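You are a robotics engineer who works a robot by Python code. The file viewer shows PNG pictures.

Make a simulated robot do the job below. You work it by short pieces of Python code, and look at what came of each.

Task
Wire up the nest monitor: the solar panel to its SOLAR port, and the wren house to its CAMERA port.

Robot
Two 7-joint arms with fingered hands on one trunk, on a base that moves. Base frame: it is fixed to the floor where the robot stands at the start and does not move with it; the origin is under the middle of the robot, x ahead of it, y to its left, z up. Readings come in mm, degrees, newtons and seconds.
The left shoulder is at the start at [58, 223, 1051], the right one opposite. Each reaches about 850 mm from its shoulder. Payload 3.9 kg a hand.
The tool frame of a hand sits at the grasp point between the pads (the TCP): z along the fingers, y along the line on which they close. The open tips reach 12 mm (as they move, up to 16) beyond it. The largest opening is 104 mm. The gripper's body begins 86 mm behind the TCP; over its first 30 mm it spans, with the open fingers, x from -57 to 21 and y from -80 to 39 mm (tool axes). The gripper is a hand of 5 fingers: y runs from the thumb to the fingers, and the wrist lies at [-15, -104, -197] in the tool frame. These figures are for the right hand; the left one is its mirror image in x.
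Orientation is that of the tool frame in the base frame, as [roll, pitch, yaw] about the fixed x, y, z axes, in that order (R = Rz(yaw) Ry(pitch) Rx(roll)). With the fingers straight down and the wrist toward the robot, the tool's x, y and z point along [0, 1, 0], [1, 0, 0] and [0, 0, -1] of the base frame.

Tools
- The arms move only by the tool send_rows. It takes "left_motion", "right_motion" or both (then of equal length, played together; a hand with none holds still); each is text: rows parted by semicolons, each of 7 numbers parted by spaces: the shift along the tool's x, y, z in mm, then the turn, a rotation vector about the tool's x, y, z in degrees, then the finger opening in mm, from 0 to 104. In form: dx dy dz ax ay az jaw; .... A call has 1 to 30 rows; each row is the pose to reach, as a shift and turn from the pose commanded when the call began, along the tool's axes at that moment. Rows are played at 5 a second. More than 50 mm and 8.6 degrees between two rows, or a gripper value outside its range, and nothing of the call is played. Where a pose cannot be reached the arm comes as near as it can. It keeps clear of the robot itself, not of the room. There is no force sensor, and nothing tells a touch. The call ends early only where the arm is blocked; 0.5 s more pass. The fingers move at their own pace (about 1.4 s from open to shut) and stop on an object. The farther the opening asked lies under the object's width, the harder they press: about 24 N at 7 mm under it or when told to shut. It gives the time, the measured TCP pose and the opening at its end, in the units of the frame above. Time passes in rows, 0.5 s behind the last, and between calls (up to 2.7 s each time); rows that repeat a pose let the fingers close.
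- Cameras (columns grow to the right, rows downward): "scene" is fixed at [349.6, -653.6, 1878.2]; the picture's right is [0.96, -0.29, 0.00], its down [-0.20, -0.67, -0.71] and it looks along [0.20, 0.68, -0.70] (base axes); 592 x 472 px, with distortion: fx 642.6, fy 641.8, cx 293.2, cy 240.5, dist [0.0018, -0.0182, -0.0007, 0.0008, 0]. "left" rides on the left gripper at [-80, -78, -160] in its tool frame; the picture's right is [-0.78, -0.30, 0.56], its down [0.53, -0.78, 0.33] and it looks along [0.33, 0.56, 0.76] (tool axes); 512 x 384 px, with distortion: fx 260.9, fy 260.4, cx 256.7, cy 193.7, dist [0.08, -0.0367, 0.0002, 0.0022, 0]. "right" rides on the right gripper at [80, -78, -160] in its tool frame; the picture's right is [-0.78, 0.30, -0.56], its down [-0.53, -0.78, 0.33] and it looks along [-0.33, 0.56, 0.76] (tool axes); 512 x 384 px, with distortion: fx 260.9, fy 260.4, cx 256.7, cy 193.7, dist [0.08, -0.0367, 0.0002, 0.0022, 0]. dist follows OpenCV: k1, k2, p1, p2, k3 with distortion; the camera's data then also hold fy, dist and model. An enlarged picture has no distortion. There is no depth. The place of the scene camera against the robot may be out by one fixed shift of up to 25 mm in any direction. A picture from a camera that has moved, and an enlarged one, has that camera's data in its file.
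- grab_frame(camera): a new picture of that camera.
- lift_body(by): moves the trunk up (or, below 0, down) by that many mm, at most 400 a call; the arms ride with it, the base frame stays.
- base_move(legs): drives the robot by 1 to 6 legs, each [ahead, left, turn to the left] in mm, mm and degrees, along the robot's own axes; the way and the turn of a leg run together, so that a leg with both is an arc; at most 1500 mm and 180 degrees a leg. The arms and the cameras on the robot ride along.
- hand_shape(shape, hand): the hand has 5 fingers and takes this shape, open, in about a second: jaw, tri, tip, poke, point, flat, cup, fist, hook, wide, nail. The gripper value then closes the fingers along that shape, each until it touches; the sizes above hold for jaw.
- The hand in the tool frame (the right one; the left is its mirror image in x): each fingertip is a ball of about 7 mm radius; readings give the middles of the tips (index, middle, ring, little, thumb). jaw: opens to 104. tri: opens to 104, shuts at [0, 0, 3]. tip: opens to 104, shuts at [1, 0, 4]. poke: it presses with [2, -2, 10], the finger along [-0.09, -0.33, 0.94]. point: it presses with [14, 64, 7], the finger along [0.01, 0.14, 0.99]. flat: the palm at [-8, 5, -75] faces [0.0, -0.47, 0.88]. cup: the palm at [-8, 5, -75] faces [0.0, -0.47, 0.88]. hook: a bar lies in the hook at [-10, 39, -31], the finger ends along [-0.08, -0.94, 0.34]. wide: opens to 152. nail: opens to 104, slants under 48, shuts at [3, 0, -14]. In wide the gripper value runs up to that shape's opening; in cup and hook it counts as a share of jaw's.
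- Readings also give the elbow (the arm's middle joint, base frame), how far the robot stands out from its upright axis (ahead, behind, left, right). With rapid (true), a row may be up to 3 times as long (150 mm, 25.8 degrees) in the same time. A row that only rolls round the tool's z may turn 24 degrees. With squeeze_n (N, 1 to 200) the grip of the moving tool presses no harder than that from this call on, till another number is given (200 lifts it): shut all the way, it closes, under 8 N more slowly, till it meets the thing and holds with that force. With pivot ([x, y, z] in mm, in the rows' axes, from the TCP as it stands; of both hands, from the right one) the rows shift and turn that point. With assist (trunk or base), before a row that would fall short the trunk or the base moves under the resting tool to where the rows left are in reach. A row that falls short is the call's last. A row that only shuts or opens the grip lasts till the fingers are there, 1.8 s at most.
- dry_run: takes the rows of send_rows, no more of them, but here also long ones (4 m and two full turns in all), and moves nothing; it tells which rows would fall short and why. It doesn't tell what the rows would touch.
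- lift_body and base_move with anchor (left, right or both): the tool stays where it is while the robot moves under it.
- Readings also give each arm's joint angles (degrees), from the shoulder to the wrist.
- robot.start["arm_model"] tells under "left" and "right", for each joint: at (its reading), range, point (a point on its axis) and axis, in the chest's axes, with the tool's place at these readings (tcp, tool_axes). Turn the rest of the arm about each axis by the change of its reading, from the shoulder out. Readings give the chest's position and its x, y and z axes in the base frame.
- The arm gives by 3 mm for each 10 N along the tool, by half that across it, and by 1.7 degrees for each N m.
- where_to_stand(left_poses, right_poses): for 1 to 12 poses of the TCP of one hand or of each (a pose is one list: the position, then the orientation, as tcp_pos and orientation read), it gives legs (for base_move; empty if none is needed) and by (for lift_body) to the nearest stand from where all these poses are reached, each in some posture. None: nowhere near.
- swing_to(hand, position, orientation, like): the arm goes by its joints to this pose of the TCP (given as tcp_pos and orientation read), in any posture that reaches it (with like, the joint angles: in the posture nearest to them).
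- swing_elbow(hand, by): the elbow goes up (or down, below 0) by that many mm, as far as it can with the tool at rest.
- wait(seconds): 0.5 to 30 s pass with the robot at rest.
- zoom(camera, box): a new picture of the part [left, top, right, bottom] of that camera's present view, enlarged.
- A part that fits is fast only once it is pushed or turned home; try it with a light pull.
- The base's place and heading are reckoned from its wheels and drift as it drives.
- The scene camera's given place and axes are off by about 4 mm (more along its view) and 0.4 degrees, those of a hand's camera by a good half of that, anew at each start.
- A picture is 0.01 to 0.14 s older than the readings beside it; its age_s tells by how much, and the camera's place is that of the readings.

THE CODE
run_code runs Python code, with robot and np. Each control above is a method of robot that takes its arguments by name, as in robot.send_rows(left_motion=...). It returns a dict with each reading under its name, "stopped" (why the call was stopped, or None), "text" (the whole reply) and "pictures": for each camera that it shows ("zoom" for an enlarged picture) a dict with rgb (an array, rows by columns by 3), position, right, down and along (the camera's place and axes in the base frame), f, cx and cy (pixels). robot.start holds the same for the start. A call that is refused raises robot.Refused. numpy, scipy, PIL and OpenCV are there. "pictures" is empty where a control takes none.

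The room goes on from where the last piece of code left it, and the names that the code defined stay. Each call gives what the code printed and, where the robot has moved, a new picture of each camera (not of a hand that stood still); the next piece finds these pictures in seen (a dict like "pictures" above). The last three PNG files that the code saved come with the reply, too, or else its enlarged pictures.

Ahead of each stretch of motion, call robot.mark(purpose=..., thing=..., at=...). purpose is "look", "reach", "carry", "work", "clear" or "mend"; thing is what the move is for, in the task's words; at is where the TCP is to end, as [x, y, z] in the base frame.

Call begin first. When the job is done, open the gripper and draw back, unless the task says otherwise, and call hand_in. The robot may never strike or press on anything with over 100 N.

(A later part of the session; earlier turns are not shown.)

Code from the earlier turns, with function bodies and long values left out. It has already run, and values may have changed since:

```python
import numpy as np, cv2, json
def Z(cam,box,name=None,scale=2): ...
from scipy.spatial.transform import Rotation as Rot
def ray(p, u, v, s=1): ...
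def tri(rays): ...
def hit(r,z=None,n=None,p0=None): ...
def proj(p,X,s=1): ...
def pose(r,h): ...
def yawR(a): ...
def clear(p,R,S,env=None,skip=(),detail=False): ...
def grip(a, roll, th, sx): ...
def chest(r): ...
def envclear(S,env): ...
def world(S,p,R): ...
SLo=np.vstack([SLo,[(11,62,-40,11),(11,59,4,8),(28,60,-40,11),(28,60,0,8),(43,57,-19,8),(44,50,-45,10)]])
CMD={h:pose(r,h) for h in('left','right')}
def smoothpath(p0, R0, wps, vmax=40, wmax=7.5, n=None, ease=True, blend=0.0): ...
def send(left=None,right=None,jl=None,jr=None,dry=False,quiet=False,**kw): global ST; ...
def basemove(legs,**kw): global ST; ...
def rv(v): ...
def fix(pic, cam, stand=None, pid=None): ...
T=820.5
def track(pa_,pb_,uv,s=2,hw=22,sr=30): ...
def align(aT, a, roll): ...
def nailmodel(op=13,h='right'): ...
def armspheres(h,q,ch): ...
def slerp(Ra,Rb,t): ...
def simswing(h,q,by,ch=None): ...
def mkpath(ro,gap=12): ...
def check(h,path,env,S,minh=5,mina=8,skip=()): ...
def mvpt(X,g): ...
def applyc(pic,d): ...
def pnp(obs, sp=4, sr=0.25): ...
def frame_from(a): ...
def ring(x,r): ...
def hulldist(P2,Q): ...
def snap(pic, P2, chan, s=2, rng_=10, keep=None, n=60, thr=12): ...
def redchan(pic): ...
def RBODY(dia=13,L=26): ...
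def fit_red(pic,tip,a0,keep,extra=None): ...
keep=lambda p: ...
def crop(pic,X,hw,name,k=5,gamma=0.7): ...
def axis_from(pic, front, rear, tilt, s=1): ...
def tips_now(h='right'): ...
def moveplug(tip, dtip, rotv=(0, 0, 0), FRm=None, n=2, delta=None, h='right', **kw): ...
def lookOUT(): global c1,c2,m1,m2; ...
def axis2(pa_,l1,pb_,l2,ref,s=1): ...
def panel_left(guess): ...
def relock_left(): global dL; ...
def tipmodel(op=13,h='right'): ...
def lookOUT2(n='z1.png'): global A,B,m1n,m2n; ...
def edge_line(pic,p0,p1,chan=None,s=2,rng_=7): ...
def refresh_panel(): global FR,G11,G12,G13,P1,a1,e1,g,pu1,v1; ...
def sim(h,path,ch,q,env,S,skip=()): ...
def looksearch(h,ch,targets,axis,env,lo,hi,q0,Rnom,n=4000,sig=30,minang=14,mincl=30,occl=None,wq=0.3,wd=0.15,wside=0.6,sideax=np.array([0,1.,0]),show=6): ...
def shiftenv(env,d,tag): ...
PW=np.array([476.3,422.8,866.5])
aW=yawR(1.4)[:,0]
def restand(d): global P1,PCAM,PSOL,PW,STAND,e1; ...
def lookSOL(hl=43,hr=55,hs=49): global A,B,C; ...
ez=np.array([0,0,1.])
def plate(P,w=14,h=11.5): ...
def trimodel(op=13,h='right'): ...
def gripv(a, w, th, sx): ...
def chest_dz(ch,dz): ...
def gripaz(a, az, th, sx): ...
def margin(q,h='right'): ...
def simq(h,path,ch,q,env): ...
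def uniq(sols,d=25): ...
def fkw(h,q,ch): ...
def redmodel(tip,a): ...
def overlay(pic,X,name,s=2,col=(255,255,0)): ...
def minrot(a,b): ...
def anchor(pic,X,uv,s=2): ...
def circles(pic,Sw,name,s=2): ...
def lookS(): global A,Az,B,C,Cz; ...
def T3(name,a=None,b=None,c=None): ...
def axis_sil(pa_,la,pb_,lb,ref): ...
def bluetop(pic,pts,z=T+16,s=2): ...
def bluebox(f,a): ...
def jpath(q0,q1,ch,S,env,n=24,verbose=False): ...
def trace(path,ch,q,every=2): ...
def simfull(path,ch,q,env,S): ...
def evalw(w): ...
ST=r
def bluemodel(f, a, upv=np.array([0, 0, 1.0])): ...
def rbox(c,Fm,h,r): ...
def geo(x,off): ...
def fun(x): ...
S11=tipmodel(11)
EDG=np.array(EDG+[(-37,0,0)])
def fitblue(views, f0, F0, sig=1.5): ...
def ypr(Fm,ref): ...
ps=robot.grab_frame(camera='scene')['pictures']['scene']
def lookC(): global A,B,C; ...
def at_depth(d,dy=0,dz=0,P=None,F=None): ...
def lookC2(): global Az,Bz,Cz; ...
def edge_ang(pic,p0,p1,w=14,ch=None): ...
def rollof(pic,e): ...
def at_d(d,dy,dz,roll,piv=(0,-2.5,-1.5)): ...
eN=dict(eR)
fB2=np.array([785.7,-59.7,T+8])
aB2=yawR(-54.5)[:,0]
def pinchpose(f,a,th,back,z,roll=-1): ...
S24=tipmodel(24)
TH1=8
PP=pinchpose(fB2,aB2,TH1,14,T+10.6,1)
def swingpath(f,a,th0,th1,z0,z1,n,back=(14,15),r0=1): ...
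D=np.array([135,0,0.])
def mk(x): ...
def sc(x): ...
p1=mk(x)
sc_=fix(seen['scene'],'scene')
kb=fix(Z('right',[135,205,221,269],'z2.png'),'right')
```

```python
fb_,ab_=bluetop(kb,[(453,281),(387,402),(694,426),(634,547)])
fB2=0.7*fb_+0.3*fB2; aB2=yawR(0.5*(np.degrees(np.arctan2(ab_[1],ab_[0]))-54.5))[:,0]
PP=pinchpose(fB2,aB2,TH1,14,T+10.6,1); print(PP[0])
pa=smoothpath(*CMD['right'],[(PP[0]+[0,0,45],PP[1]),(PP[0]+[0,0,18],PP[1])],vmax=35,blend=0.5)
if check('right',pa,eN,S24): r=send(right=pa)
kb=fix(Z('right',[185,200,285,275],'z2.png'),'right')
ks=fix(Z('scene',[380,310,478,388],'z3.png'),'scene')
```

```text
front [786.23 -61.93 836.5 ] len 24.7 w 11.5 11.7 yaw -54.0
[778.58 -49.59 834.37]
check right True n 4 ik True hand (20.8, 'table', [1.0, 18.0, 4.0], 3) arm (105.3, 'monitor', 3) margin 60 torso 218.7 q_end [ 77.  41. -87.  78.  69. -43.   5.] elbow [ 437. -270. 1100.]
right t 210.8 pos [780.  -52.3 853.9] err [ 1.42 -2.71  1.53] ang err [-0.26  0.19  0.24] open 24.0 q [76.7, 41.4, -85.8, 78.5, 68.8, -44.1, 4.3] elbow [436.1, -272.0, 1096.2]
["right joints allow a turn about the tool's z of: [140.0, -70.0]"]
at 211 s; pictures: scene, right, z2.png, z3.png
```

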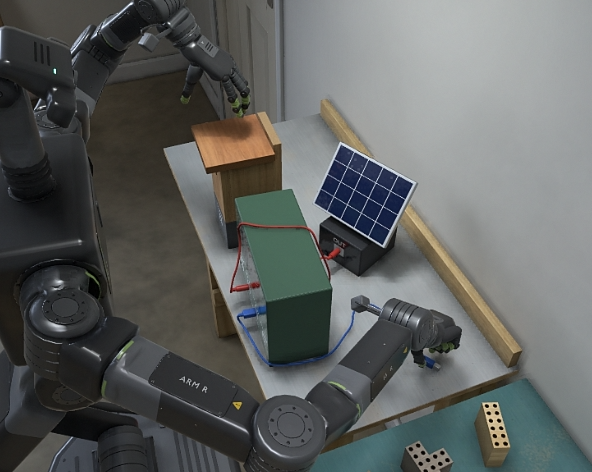

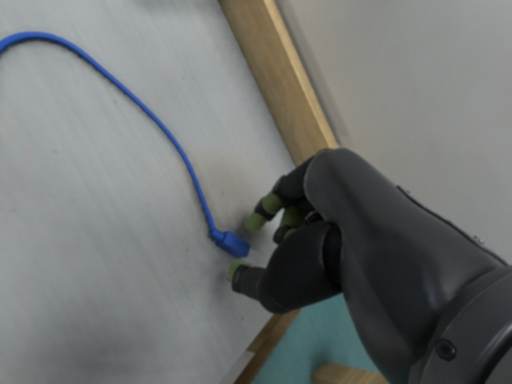

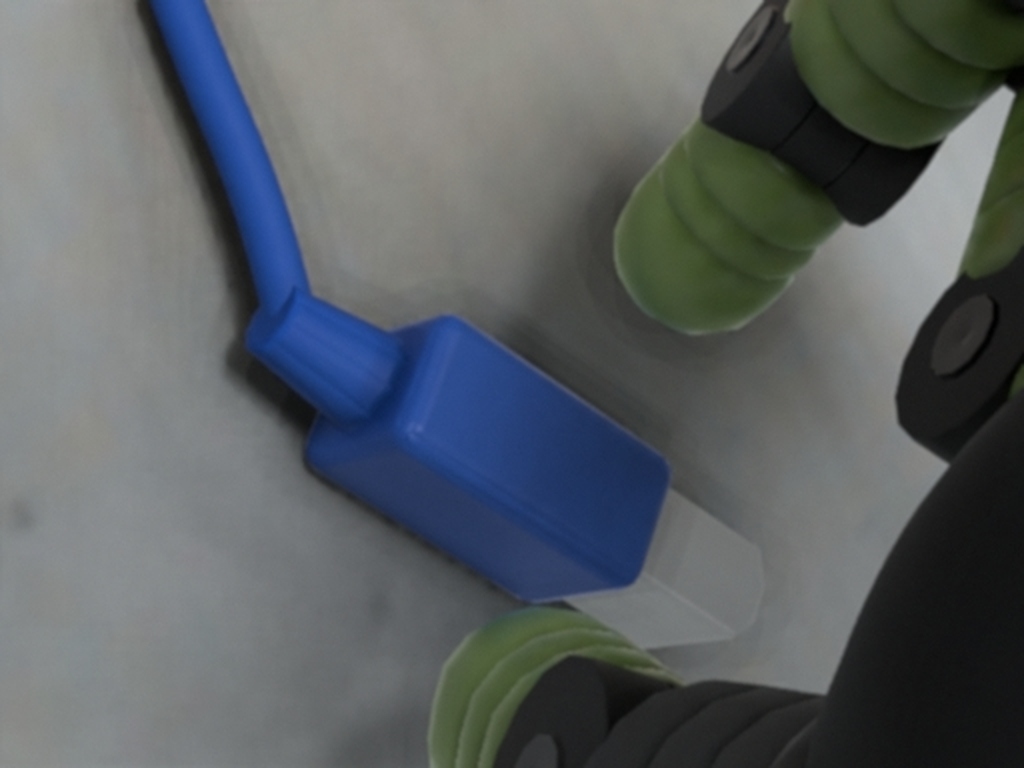

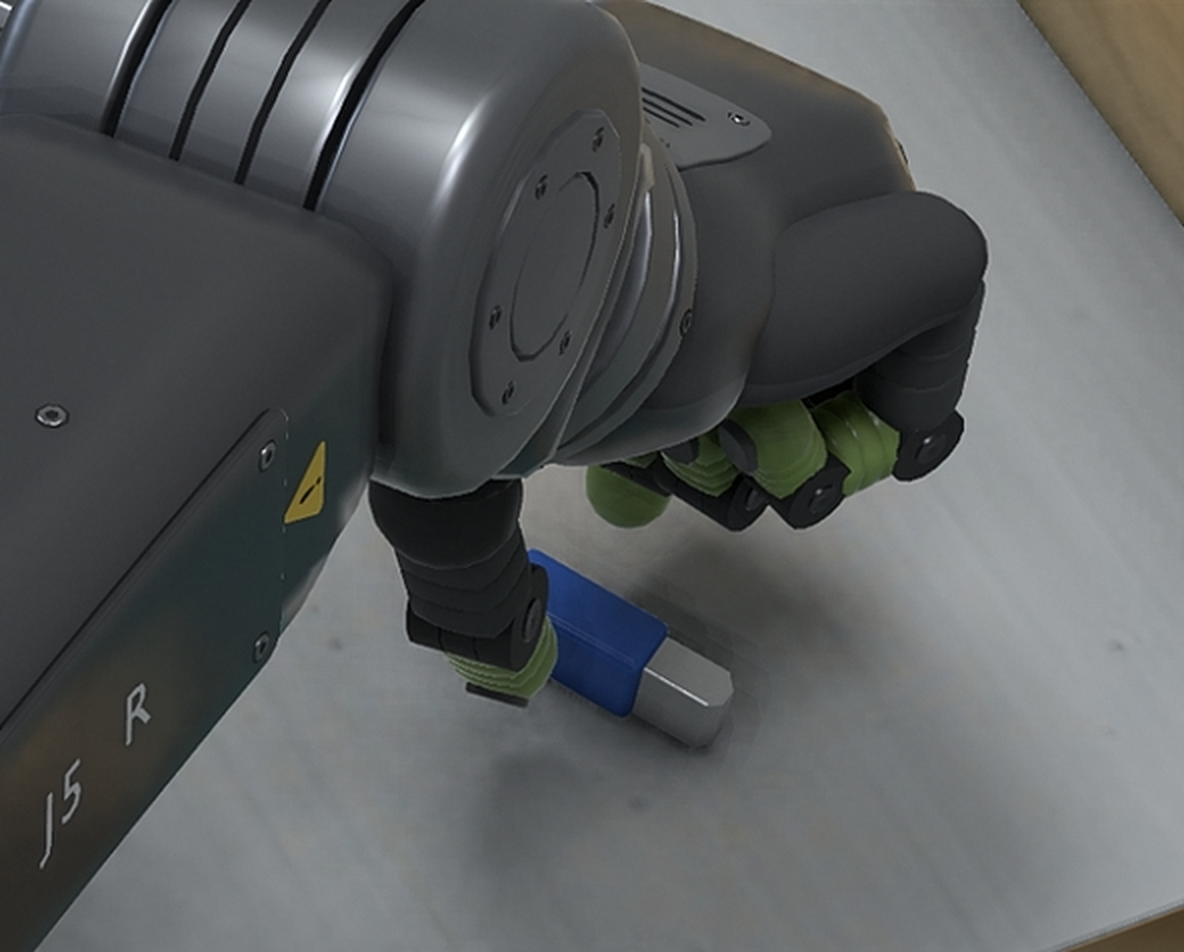

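```python
Xi,e=tri([ray(kb,697,252,2),ray(ks,628,487,2)]); print('index',Xi,e)
Xf,e=tri([ray(kb,654,529,2),ray(ks,657,646,2)]); print('plug front top',Xf,e)
p,R=pose(ST,'right'); ft=np.array(ST['right_fingertips']); Ii=p+R@ft[0]; print('index reading',Ii,'diff',Xi-Ii)
fb_,ab_=bluetop(kb,[(452,310),(403,437),(675,466),(633,592)],z=Xf[2])
Fp=frame_from(ab_); mid=Xi+R@(0.5*(ft[0]+ft[4])-ft[0])
print('pinch centre rel. plug front centre',Fp.T@(mid-(Xf-[0,0,7.8])), 'yaw of hand',np.degrees(np.arctan2(-R[0,1],R[1,1])))
```

```text
index [787.98 -39.59 851.83] [0.2, 0.2]
plug front top [786.07 -59.49 836.69] [0.2, 0.2]
index reading [795.28 -41.09 849.77] diff [-7.3   1.5   2.05]
front [785.83 -59.49 836.69] len 24.0 w 10.8 11.0 yaw -54.4
pinch centre rel. plug front centre [-14.9   -6.3   23.51] yaw of hand -54.001364327492865
at 211 s; pictures: none, as the robot has not moved
```

```python
Ti=p+R@ft[4]
print('proj readings: right',proj(kb,np.array([Ii,Ti]),2).round(),'scene',proj(ks,np.array([Ii,Ti]),2).round())
Xt,e=tri([ray(kb,525,700,2),ray(ks,512,655,2)]); print('thumb',Xt,e,Xt-Ti, np.linalg.norm(Xt-Xi))
print('lat index, thumb',(Xi-Xf)@Fp[:,1],(Xt-Xf)@Fp[:,1], 'by readings',(Ii-Xf)@Fp[:,1],(Ti-Xf)@Fp[:,1])
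raw=Z('right',[200,205,286,290]); print(np.array(raw['position'])-kb['position'])
kz=crop(ks,(285,295),90,'z3.png',k=6,gamma=0.6); kb2=fix(Z('right',[205,200,290,295],'z2.png'),'right'); print(proj(kb2,np.array([Ii,Ti]),2).round(), kb2['rgb'].shape)
```

```text
proj readings: right [[750. 237.]
 [602. 709.]] scene [[672. 493.]
 [552. 653.]]
thumb [759.17 -61.08 848.75] [0.5, 0.5] [-4.67  2.95 -2.18] 36.08025637612853
lat index, thumb 13.155636364334358 -22.78680690004712 by readings 18.20930665227691 -20.70635902930395
[ 1.42 -0.08 -0.93]
[[600. 188.]
 [483. 562.]] (384, 512, 3)
at 211 s; pictures: z3.png, z2.png
```

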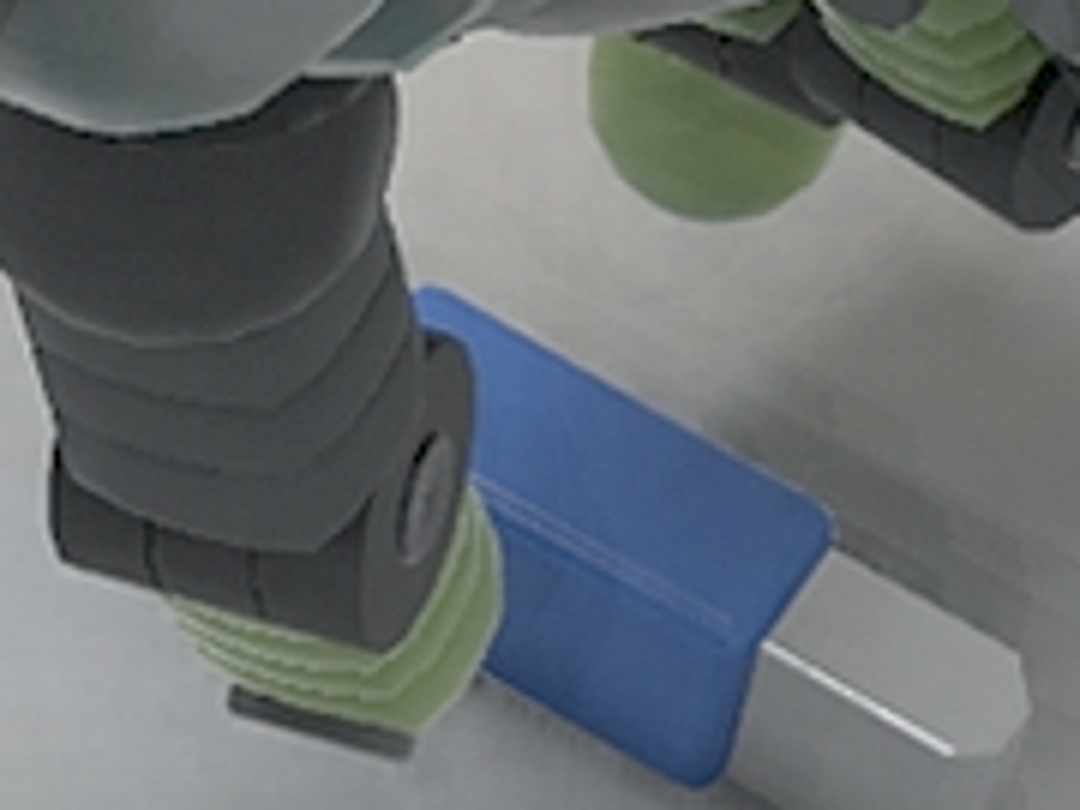

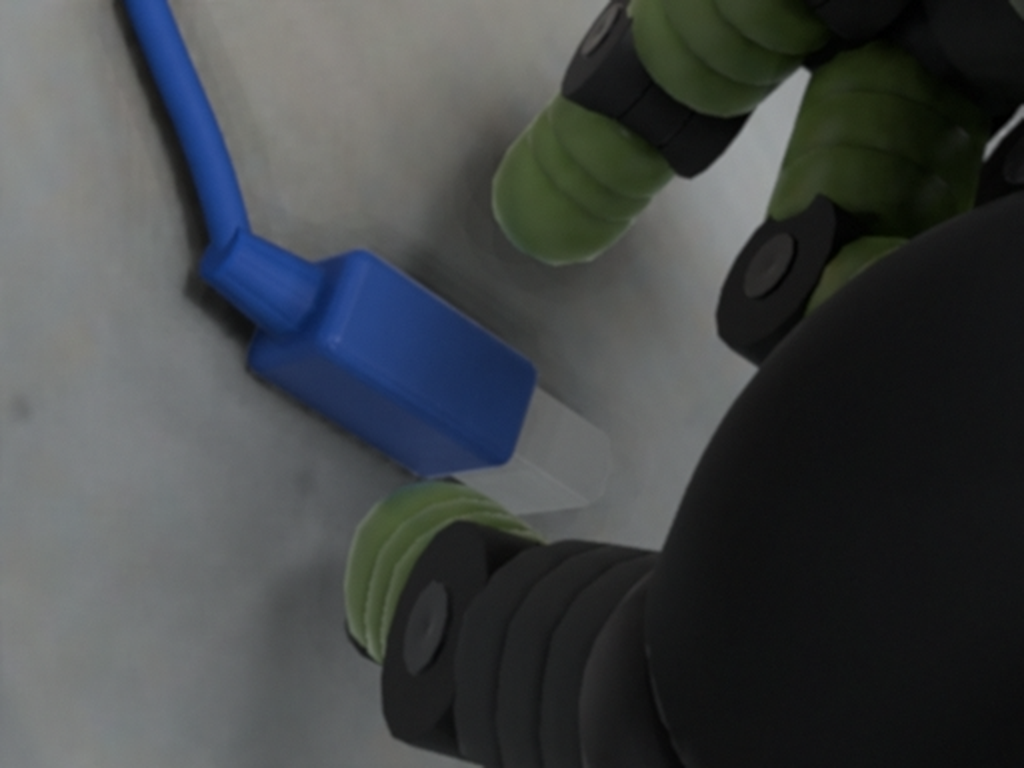

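```python
pc,Rc=CMD['right']; tgt=pc+Fp@np.array([0.5,5.2,-20.3]); print(tgt)
path=[(pc+Fp@np.array([0.4,4.2,-6]),Rc),(pc+Fp@np.array([0.5,5.2,-15]),Rc),(tgt,Rc),(tgt,Rc),(tgt,Rc)]
r=send(right=path,jr=[24,22,19,12,0],squeeze_n=9)
print(ST['right_fingertips'])
kb=fix(Z('right',[195,200,295,275],'z2.png'),'right')
ks=fix(Z('scene',[380,315,478,393]),'scene'); kz=crop(ks,(295,290),110,'z3.png',k=5,gamma=0.6)
```

```text
[783.1  -46.97 832.07]
right t 213.5 pos [782.5 -48.1 832.5] err [-0.6  -1.13  0.43] ang err [-0.04  0.23  0.26] open 15.6 q [76.2, 39.9, -87.9, 76.0, 68.9, -41.3, 4.2] elbow [440.1, -263.6, 1091.4]
["right joints allow a turn about the tool's z of: [140.0, -60.0]"]
[[1.9, 10.2, 3.2], [-8.5, -2.8, -55.7], [-24.8, -6.8, -62.3], [-35.9, -8.4, -68.7], [-0.6, -12.8, 1.6]]
at 213 s; pictures: scene, right, z2.png, z3.png
```

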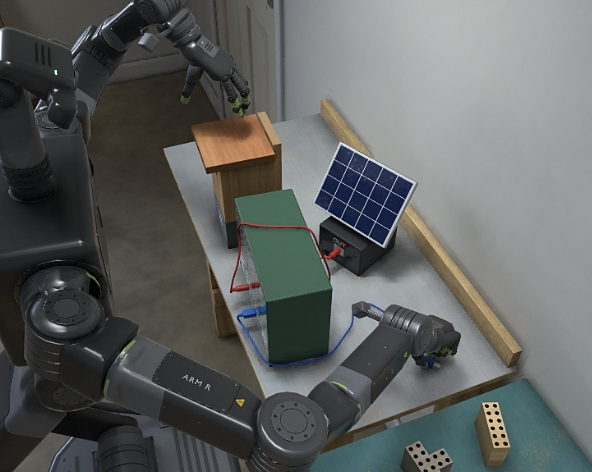

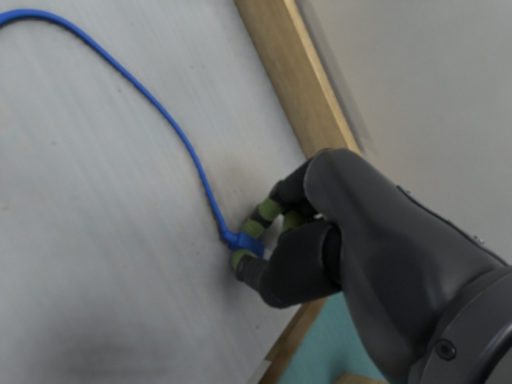

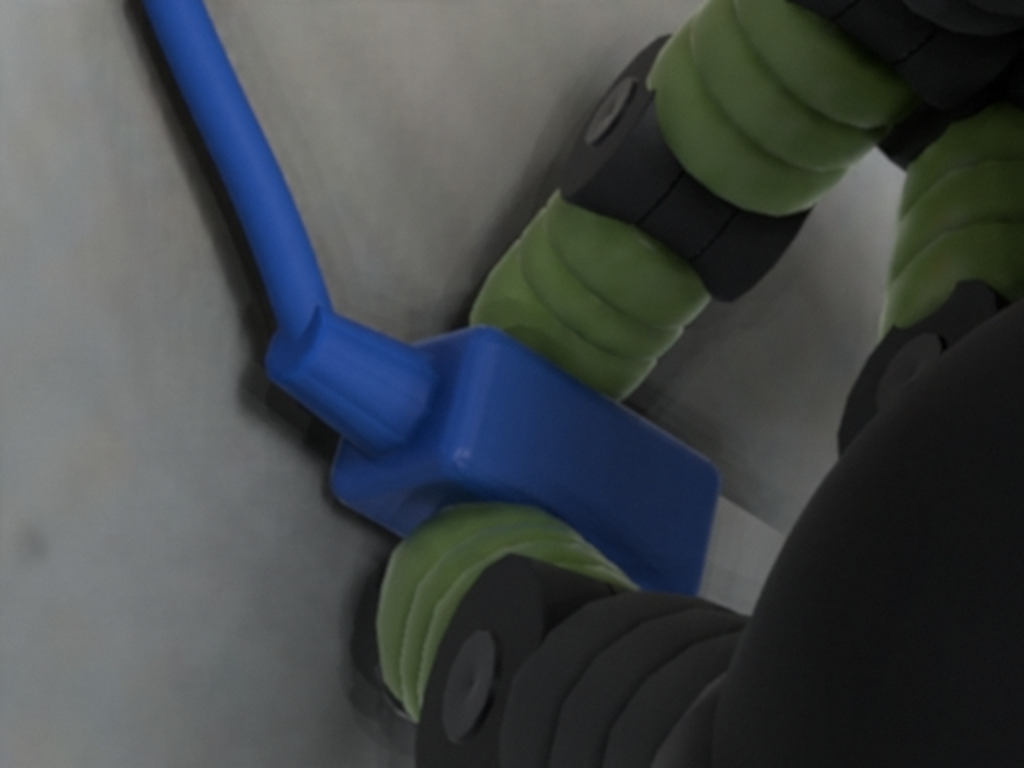

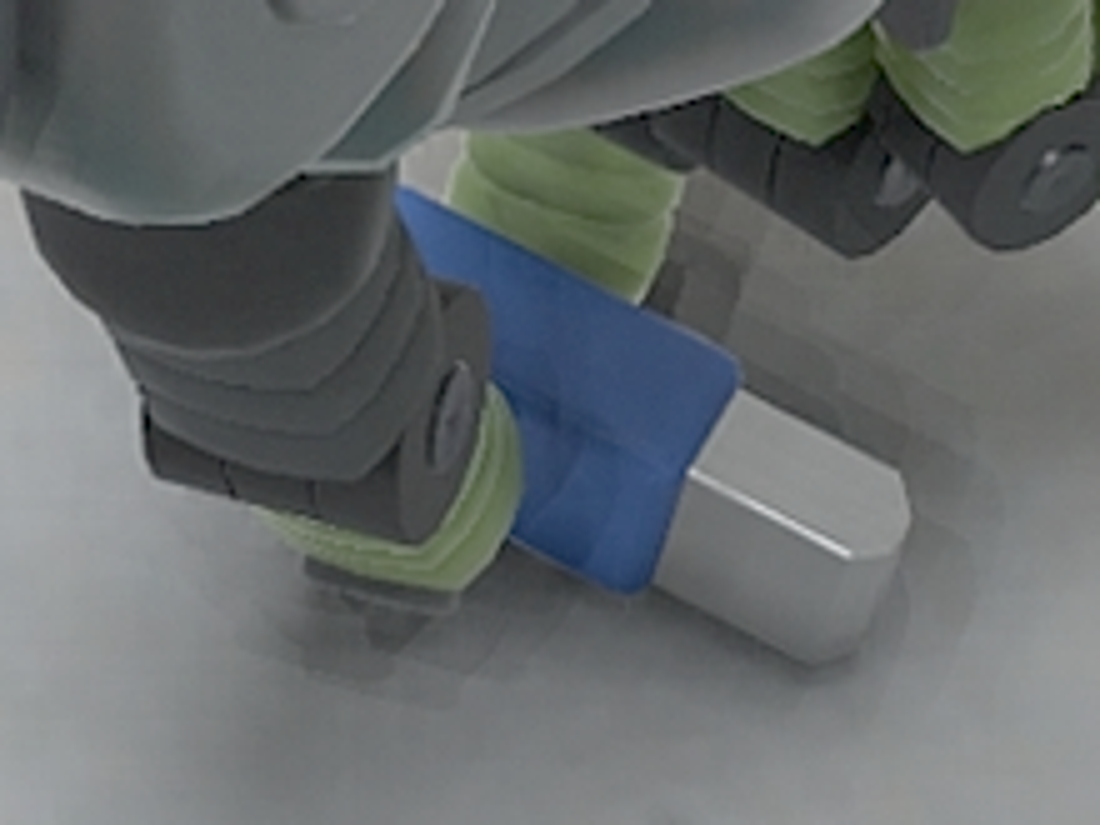

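```python
pc,Rc=CMD['right']; GP=np.array([0.65,-1.0,2.8]); c0=pc+Rc@GP; bt=c0-aB2*21
path=[]
for t,h in ((0.04,2),(0.22,3.5),(0.42,3.5),(0.62,3.5),(0.82,3),(0.97,1.8),(1,0)):
    Q=yawR(36*t); path.append((bt+Q@(pc-bt)+[0,0,h],Q@Rc))
if check('right',path,eN,S11,skip=('table',)):
    robot.mark(purpose='carry',thing='free blue plug, turned for the plugging grip',at=[float(v) for v in path[-1][0]])
    r=send(right=path)
print(ST['right_fingertips'])
kb=fix(Z('right',[195,200,295,275],'z2.png'),'right')
ks=fix(Z('scene',[385,305,483,383]),'scene'); kz=crop(ks,(295,290),130,'z3.png',k=4,gamma=0.6)
```

```text
check right True n 7 ik True hand (40.4, 'monitor', [83.0, -86.0, -168.0], 0) arm (87.6, 'bricks', 6) margin 52 torso 195.7 q_end [ 73.  32. -78.  54. 106. -54. -65.] elbow [ 460. -225. 1076.]
right t 215.3 pos [790.4 -38.4 833.6] err [ 0.01 -2.38  1.53] ang err [0.12 0.07 0.1 ] open 15.8 q [72.7, 32.4, -76.0, 54.9, 103.9, -55.1, -63.9] elbow [458.3, -226.0, 1071.6]
["right joints allow a turn about the tool's z of: [30.0, -30.0]"]
[[2.7, 10.8, 2.8], [-9.5, -1.4, -59.6], [-24.3, -5.6, -65.9], [-36.5, -5.3, -70.3], [0.9, -12.0, 0.9]]
at 215 s; pictures: scene, right, z2.png, z3.png
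```

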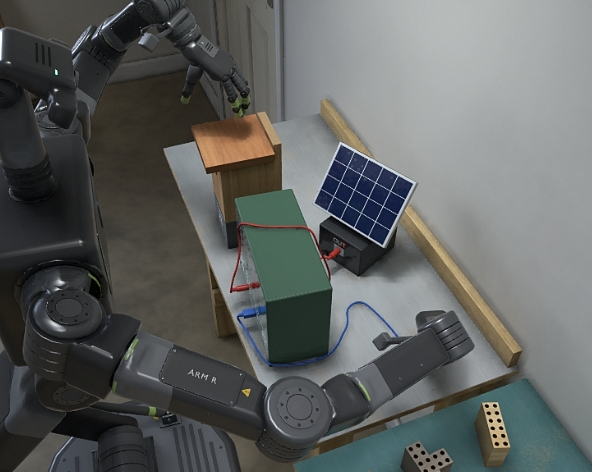

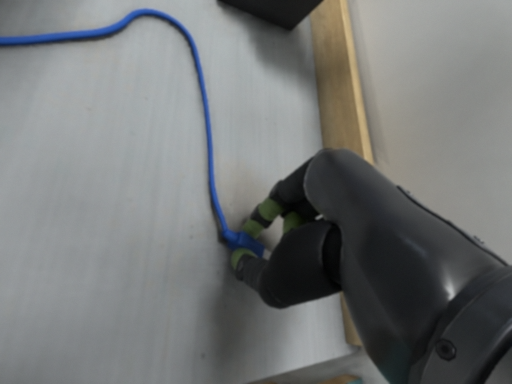

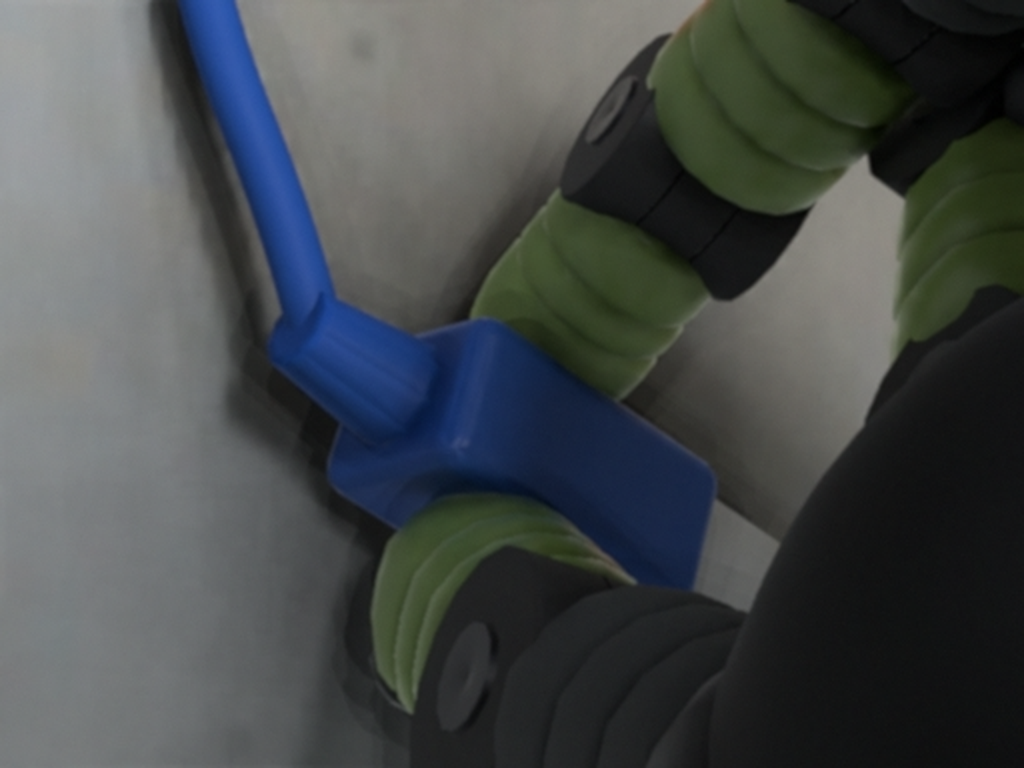

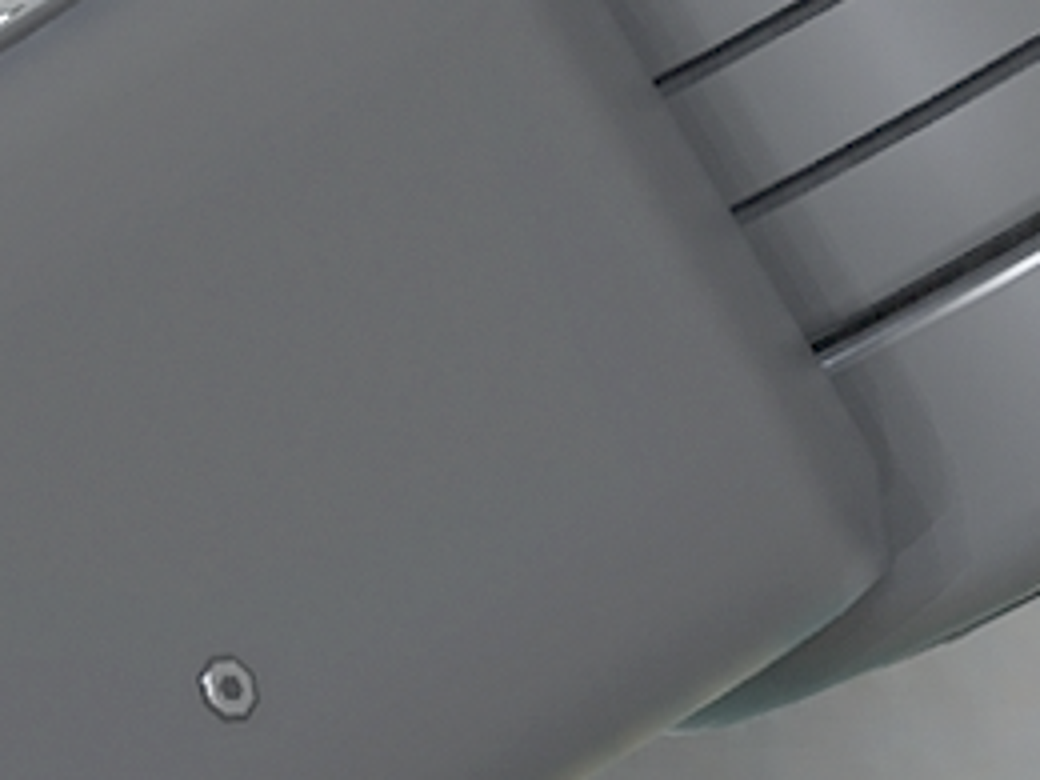

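```python
pc,Rc=CMD['right']; GP=np.array([1.6,-0.7,2.3]); c0=pc+Rc@GP; aS=yawR(-18)[:,0]; nS=yawR(-18)[:,1]
path=[(pc+[0,0,-0.3],Rc)]
for t in (0.08,0.23,0.39,0.55,0.71,0.87,1.0):
    R=rv(-nS*48*t)@Rc; path.append((c0+[0,0,-0.5-1.9*t]-aS*0.8*t-R@GP,R))
print(Rot.from_matrix(path[-1][1].T@grip(aS,0,56,-1)).as_rotvec(degrees=True),path[-1][0])
print(clear(*path[-1],S11,eN,detail=True)['table'])
if check('right',path,eN,S11,skip=('table',)):
    robot.mark(purpose='reach',thing='free blue plug, grip from behind',at=[float(v) for v in path[-1][0]])
    r=send(right=path,squeeze_n=3)
print(ST['right_fingertips'])
kb=fix(Z('right',[195,200,295,275],'z2.png'),'right')
ks=fix(Z('scene',[385,305,483,383]),'scene'); kz=crop(ks,(295,290),130,'z3.png',k=4,gamma=0.6)
```

```text
[ 0.96  0.   -0.38] [787.46 -35.07 829.78]
(-0.9, [1.0, 11.0, 5.0])
check right True n 8 ik True hand (62.3, 'bricks', [-15.0, -104.0, -197.0], 7) arm (62.2, 'bricks', 7) margin 52 torso 194.9 q_end [ 53.  44. -71.  90.  17. -24. -16.] elbow [ 382. -283. 1012.]
right t 217.4 pos [787.3 -35.7 830.9] err [-0.16 -0.63  1.12] ang err [-0.14  0.15  0.32] open 12.2 q [51.8, 43.9, -69.7, 90.0, 18.5, -24.0, -18.5] elbow [380.2, -284.6, 1011.5]
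["right joints allow a turn about the tool's z of: [60.0, -210.0]"]
[[1.0, 10.7, 3.0], [-7.0, -3.2, -54.1], [-24.9, -5.8, -59.9], [-35.7, -6.5, -66.1], [1.6, -12.0, 2.3]]
at 218 s; pictures: scene, right, z2.png, z3.png
```

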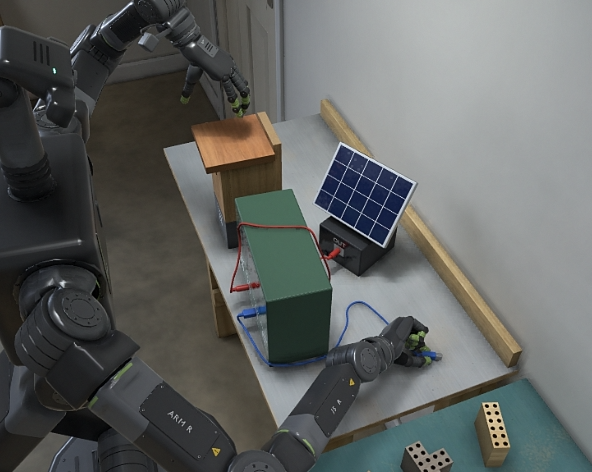

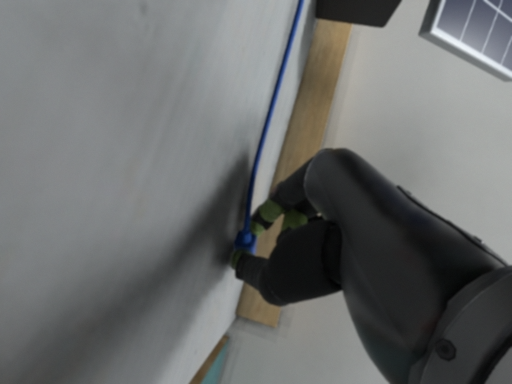

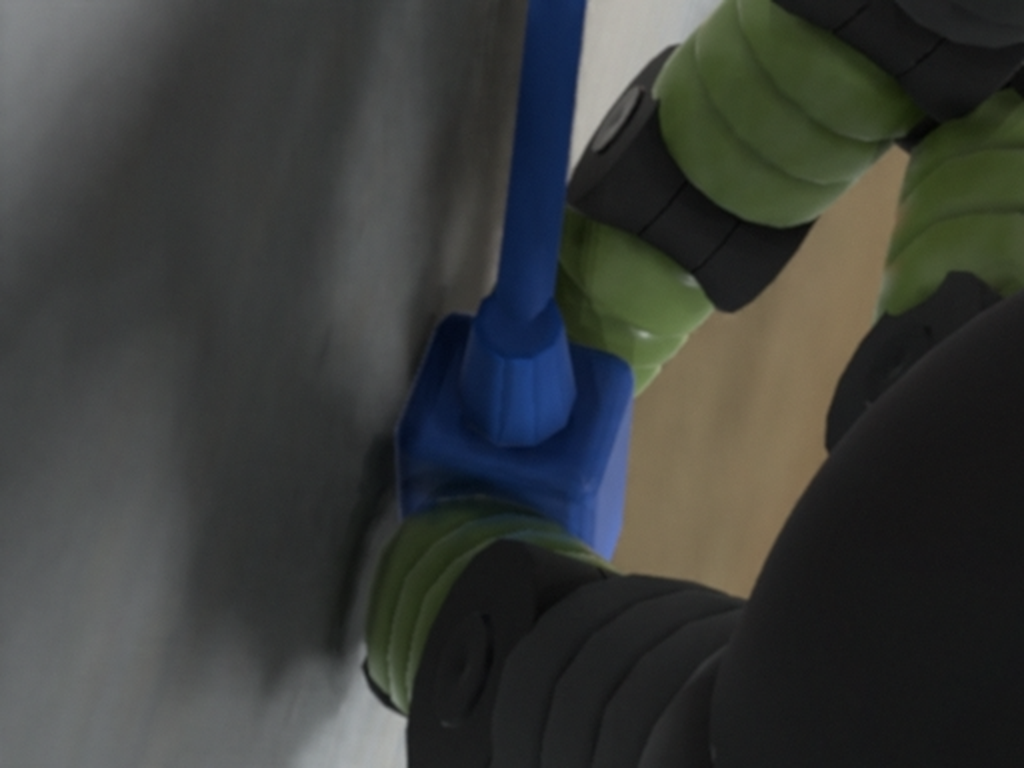

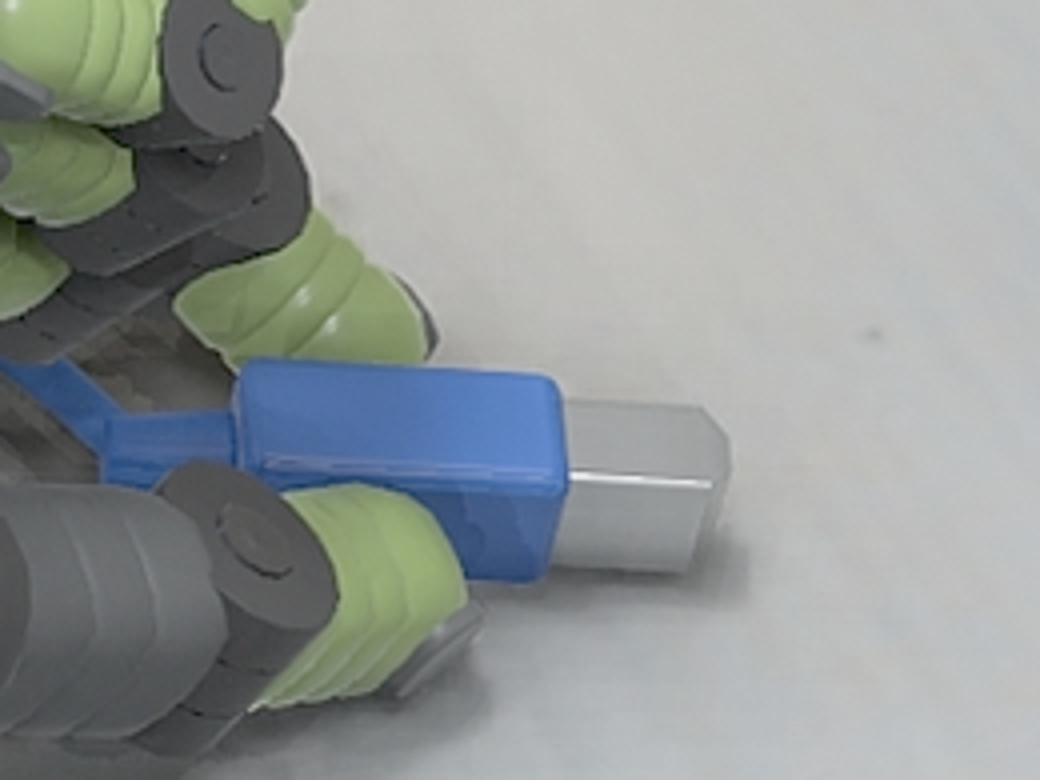

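```python
p,R=pose(ST,'right'); c0=p+R@GP
F0=np.stack([aS,ez,np.cross(aS,ez)],1); f0=c0+aS*15+[-4,1,1]
views=[(kz,1,[(255,358),(400,364),(545,375),(562,392),(570,485),(548,570),(530,583),(480,579),(235,400)],[(570,398),(700,406),(730,440),(730,475),(688,573),(560,568)],[],0.01),
(kb,2,[(450,313),(430,345),(398,420),(396,440),(402,510),(470,316),(600,351),(628,364),(634,385),(624,520),(613,555)],None,[],0.7)]
f,Fm,sh=fitblue(views,f0,F0); print(f,ypr(Fm,F0))
FT=R.T@Fm; print(FT.round(2)); print('front rel pinch (plug axes)',Fm.T@(f-c0))
overlay(kz,f+EDG@Fm.T,'z3.png',s=1); overlay(kb,f+sh[1]+EDG@Fm.T,'z2.png',s=2)
sc_=fix(seen['scene'],'scene'); s0=fix(ps,'scene')
print('stool leg',hit(ray(s0,68,315,2),0),'door',hit(ray(s0,385,140,2),0),hit(ray(s0,440,235,2),0))
```

```text
rms 2.1 sd [0.4 0.5 0.8 1.1 0.7 0.8] shifts [-0.   0.   0.   1.  -5.5 -0.2]
[799.47 -39.28 826.31] [-1.9 -0.8 -2.1]
[[-0.53 -0.85 -0.03]
 [-0.03  0.05 -1.  ]
 [ 0.85 -0.53 -0.05]]
front rel pinch (plug axes) [11.71 -1.53 -1.24]
stool leg [-162.34 2026.48   -0.  ] door [ 700.41 2601.63    0.  ] [ 751.94 2098.56    0.  ]
at 218 s; pictures: z3.png, z2.png
```

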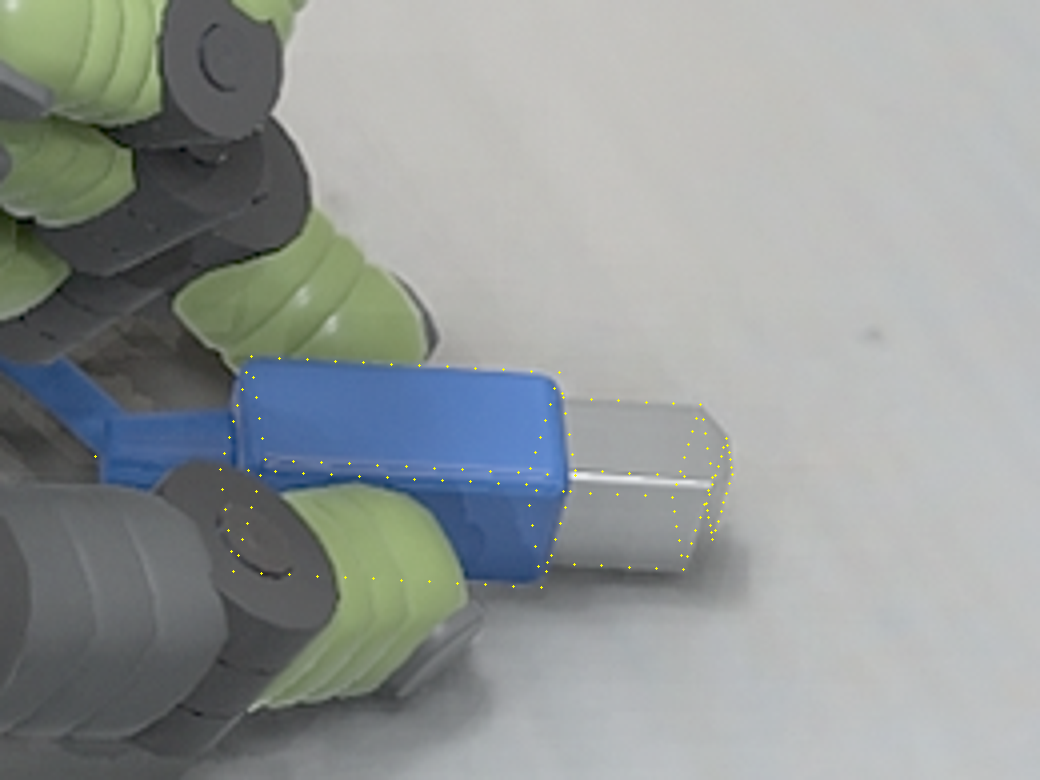

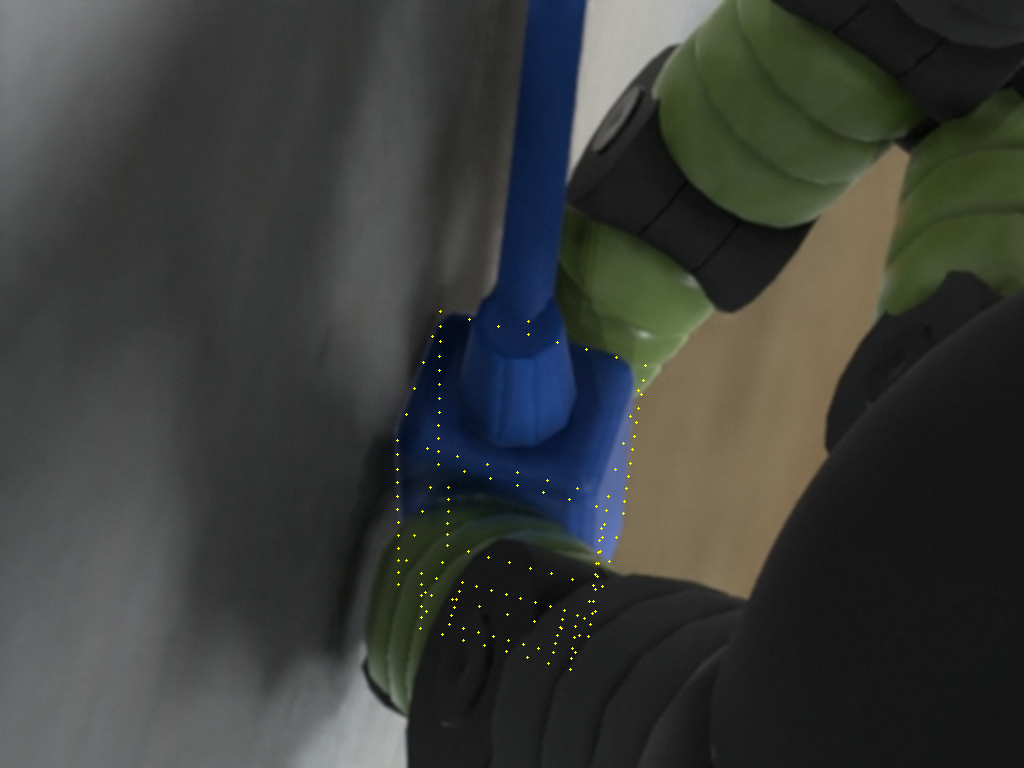

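```python
pc,Rc=CMD['right']; q0=np.array(ST['right_joint angles']); ch1=chest(ST)
FT=Rc.T@np.stack([aS,ez,np.cross(aS,ez)],1); FT=Rot.from_matrix([FT,R.T@Fm]).mean().as_matrix()
frontT=GP+FT[:,0]*14.5; tipT=frontT+FT[:,0]*13.4
SP2=np.vstack([S11,[[*(frontT+FT[:,0]*k),8] for k in (-18,-6,6)]])
FW=frame_from(aW); FWp=np.stack([FW[:,0],-FW[:,1],-FW[:,2]],1)   # plug's wide axis (now up) goes to the right
RW=FWp@FT.T; print(Rot.from_matrix(RW.T@grip(aW,90,56,-1)).as_rotvec(degrees=True))
pW=PW-RW@frontT; print('final',pW,clear(pW,RW,S11,eN,detail=True))
def rollpose(p,t): return (np.array(p,float),slerp(Rc,RW,t))
for bx in (27,0):
  for t1,X1 in ((1.0,(525+27-bx,-65,935)),(0.75,(525+27-bx,-65,915)),(0.5,(525+27-bx,-70,900))):
    X1=np.array(X1,float); X1[0]=388+(161.8-bx)
    s1=[(pc+[0,0,4],Rc)]+smoothpath(pc+[0,0,4],Rc,[rollpose(pc+[-12,-3,40],0.03),rollpose([690,-60,X1[2]-15],0.4*t1),rollpose(X1,t1)],vmax=40,wmax=7.8,blend=0.8)
    q1,i1=sim('right',s1[1:],ch1,q0,eN,SP2); print(bx,t1,len(s1),i1)
    Db=np.array([bx-161.8,0,0]); Dl=np.array([0,290.,0])
    tr=[Db*t for t in np.linspace(0,1,6)]+[Db+Dl*t for t in np.linspace(0,1,12)]
    print('   drive',min(clear(X1+d,s1[-1][1],SP2,eN)[:2] for d in tr),min(envclear(armspheres('right',q1,(ch1[0]+d,ch1[1]))[0],eN) for d in tr))
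    ch2=(ch1[0]+Db+Dl,ch1[1]); X2=X1+Db+Dl
    s2=smoothpath(X2,s1[-1][1],[rollpose([395,330,885],min(1,t1+0.35)),(pW-aW*50+[0,-8,3],RW),(pW-aW*24,RW)],vmax=40,wmax=7.8,blend=0.8)
    q2,i2=sim('right',s2,ch2,q1,eN,SP2); print('   ',len(s2),i2)
    q3,i3=sim('right',[(pW,RW)],ch2,q2,eN,S11); print('   ',i3)
```

```text
[ 1.96  0.92 -0.89]
final [459.5 419.1 867.1] {'monitor': (53.1, [-45.0, 16.0, -47.0]), 'sbase': (212.6, [-45.0, 15.0, -33.0]), 'panel': (208.2, [-45.0, 15.0, -33.0]), 'wren': (5.3, [0.0, -11.0, 3.0]), 'roof': (144.0, [4.0, 33.0, -34.0]), 'table': (10.7, [0.0, -23.0, -50.0]), 'rail': (410.1, [0.0, -11.0, 3.0]), 'wall': (436.5, [0.0, -11.0, 3.0]), 'teal': (452.2, [-15.0, -104.0, -197.0]), 'bricks': (538.8, [-15.0, -104.0, -197.0]), 'redplug': (108.8, [-41.0, -24.0, -100.0]), 'redcable': (101.7, [-42.0, -11.0, -93.0]), 'B1': (175.7, [-40.0, -36.0, -108.0]), 'bluecable': (178.3, [-15.0, -72.0, -154.0])}
27 1.0 15 {'ok': True, 'hand': (20.5, 'table', 0), 'arm': (25.2, 'teal', 10), 'm': 35, 'torso': 115.3, 'q': [-17.0, 49.0, -23.0, 107.0, 32.0, 62.0, 5.0], 'elb': [129.0, -313.0, 955.0]}
   drive (18.2, 'redcable') (53.8, 'teal')
    7 {'ok': True, 'hand': (10.0, 'wren', 6), 'arm': (105.5, 'table', 6), 'm': 38, 'torso': 59.5, 'q': [1.0, 20.0, -41.0, 88.0, 19.0, 55.0, -5.0], 'elb': [57.0, 123.0, 855.0]}
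    {'ok': True, 'hand': (5.3, 'wren', 0), 'arm': (82.5, 'table', 0), 'm': 42, 'torso': 75.3, 'q': [5.0, 19.0, -41.0, 85.0, 20.0, 54.0, -3.0], 'elb': [76.0, 129.0, 854.0]}
27 0.75 12 {'ok': True, 'hand': (20.4, 'table', 0), 'arm': (53.5, 'teal', 7), 'm': 29, 'torso': 127.5, 'q': [-27.0, 52.0, -11.0, 115.0, 22.0, 43.0, -0.0], 'elb': [102.0, -325.0, 979.0]}
   drive (18.2, 'redcable') (76.2, 'teal')
    7 {'ok': True, 'hand': (10.0, 'wren', 6), 'arm': (105.5, 'table', 6), 'm': 31, 'torso': 52.7, 'q': [-1.0, 17.0, -36.0, 88.0, 14.0, 54.0, -1.0], 'elb': [46.0, 135.0, 851.0]}
    {'ok': True, 'hand': (5.3, 'wren', 0), 'arm': (82.5, 'table', 0), 'm': 39, 'torso': 66.3, 'q': [3.0, 16.0, -36.0, 85.0, 14.0, 53.0, 1.0], 'elb': [66.0, 141.0, 850.0]}
27 0.5 10 {'ok': True, 'hand': (20.0, 'table', 0), 'arm': (71.3, 'bricks', 0), 'm': 20, 'torso': 135.4, 'q': [-34.0, 52.0, 1.0, 124.0, 5.0, 21.0, 3.0], 'elb': [81.0, -329.0, 996.0]}
   drive (18.4, 'redcable') (109.4, 'teal')
    9 {'ok': True, 'hand': (10.0, 'wren', 8), 'arm': (105.5, 'table', 8), 'm': 21, 'torso': 43.5, 'q': [-3.0, 13.0, -31.0, 88.0, 6.0, 53.0, 5.0], 'elb': [33.0, 154.0, 847.0]}
    {'ok': True, 'hand': (5.3, 'wren', 0), 'arm': (82.5, 'table', 0), 'm': 36, 'torso': 53.6, 'q': [0.0, 13.0, -31.0, 85.0, 6.0, 53.0, 6.0], 'elb': [54.0, 159.0, 846.0]}
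0 1.0 15 {'ok': True, 'hand': (11.0, 'teal', 10), 'arm': (11.0, 'teal', 10), 'm': 36, 'torso': 132.3, 'q': [-11.0, 48.0, -25.0, 103.0, 32.0, 60.0, 6.0], 'elb': [149.0, -309.0, 946.0]}
   drive (12.9, 'teal') (26.9, 'teal')
    7 {'ok': True, 'hand': (10.0, 'wren', 6), 'arm': (105.5, 'table', 6), 'm': 41, 'torso': 73.6, 'q': [6.0, 19.0, -41.0, 84.0, 21.0, 55.0, -4.0], 'elb': [54.0, 127.0, 855.0]}
    {'ok': True, 'hand': (5.3, 'wren', 0), 'arm': (82.5, 'table', 0), 'm': 41, 'torso': 83.4, 'q': [9.0, 18.0, -41.0, 80.0, 21.0, 55.0, -2.0], 'elb': [73.0, 134.0, 856.0]}
0 0.75 12 {'ok': True, 'hand': (20.4, 'table', 0), 'arm': (42.6, 'teal', 8), 'm': 32, 'torso': 142.0, 'q': [-20.0, 52.0, -14.0, 112.0, 23.0, 42.0, 1.0], 'elb': [125.0, -325.0, 971.0]}
   drive (18.2, 'redcable') (51.2, 'teal')
    7 {'ok': True, 'hand': (10.0, 'wren', 6), 'arm': (105.5, 'table', 6), 'm': 34, 'torso': 67.4, 'q': [4.0, 17.0, -37.0, 84.0, 15.0, 54.0, 0.0], 'elb': [44.0, 139.0, 851.0]}
    {'ok': True, 'hand': (5.3, 'wren', 0), 'arm': (82.5, 'table', 0), 'm': 38, 'torso': 75.0, 'q': [7.0, 15.0, -37.0, 80.0, 15.0, 54.0, 2.0], 'elb': [64.0, 145.0, 852.0]}
0 0.5 9 {'ok': True, 'hand': (20.6, 'table', 0), 'arm': (71.5, 'bricks', 0), 'm': 23, 'torso': 148.2, 'q': [-27.0, 54.0, -4.0, 121.0, 6.0, 20.0, 3.0], 'elb': [107.0, -333.0, 988.0]}
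   drive (18.4, 'redcable') (88.6, 'teal')
    9 {'ok': True, 'hand': (10.0, 'wren', 8), 'arm': (105.5, 'table', 8), 'm': 24, 'torso': 56.4, 'q': [1.0, 13.0, -31.0, 84.0, 7.0, 53.0, 6.0], 'elb': [31.0, 157.0, 846.0]}
    {'ok': True, 'hand': (5.3, 'wren', 0), 'arm': (82.5, 'table', 0), 'm': 35, 'torso': 62.5, 'q': [5.0, 12.0, -31.0, 80.0, 7.0, 53.0, 7.0], 'elb': [52.0, 162.0, 847.0]}
at 218 s; pictures: none, as the robot has not moved
```

```python
bx=15; t1=0.6; X1=np.array([385+161.8-bx,-68,905.])
s1=[(pc,Rc),(pc+[0,0,3],Rc)]+smoothpath(pc+[0,0,3],Rc,[rollpose(pc+[-12,-3,40],0.03),rollpose([690,-60,X1[2]-15],0.4*t1),rollpose(X1,t1)],vmax=34,wmax=6.5,blend=0.8)
ok=check('right',s1[2:],eN,SP2); send(right=s1,dry=True)
if ok:
    robot.mark(purpose='carry',thing='blue plug to the wren house CAMERA port',at=[float(v) for v in pW-aW*24])
    r=send(right=s1,squeeze_n=9)
print(ST['right_fingertips'])
kb=fix(Z('right',[195,200,295,275],'z2.png'),'right')
```

```text
check right True n 11 ik True hand (16.4, 'table', [-10.0, -1.0, 19.0], 0) arm (69.0, 'teal', 7) margin 25 torso 204.3 q_end [-29.  53.  -5. 119.  14.  30.  -0.] elbow [  96. -329.  988.]
every row is in reach
right fingertips at the last pose, as now bent (base frame): [[535.0, -61.0, 913.0], [489.0, -96.0, 926.0], [491.0, -113.0, 934.0], [492.0, -124.0, 940.0], [532.0, -74.0, 895.0]]
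right t 221.1 pos [531.6 -69.1 905.2] err [-0.2 -1.1  0.2] ang err [-0.25  0.04 -0.04] open 8.8 q [-29.5, 53.1, -4.9, 119.9, 14.6, 29.3, -1.1] elbow [97.8, -333.8, 990.1]
["right joints allow a turn about the tool's z of: [80.0, -80.0]"]
[[1.1, 9.7, 3.3], [-8.2, -1.6, -58.4], [-26.0, -4.1, -64.6], [-37.3, -6.9, -69.5], [0.3, -11.4, 1.6]]
at 221 s; pictures: scene, right, z2.png
```

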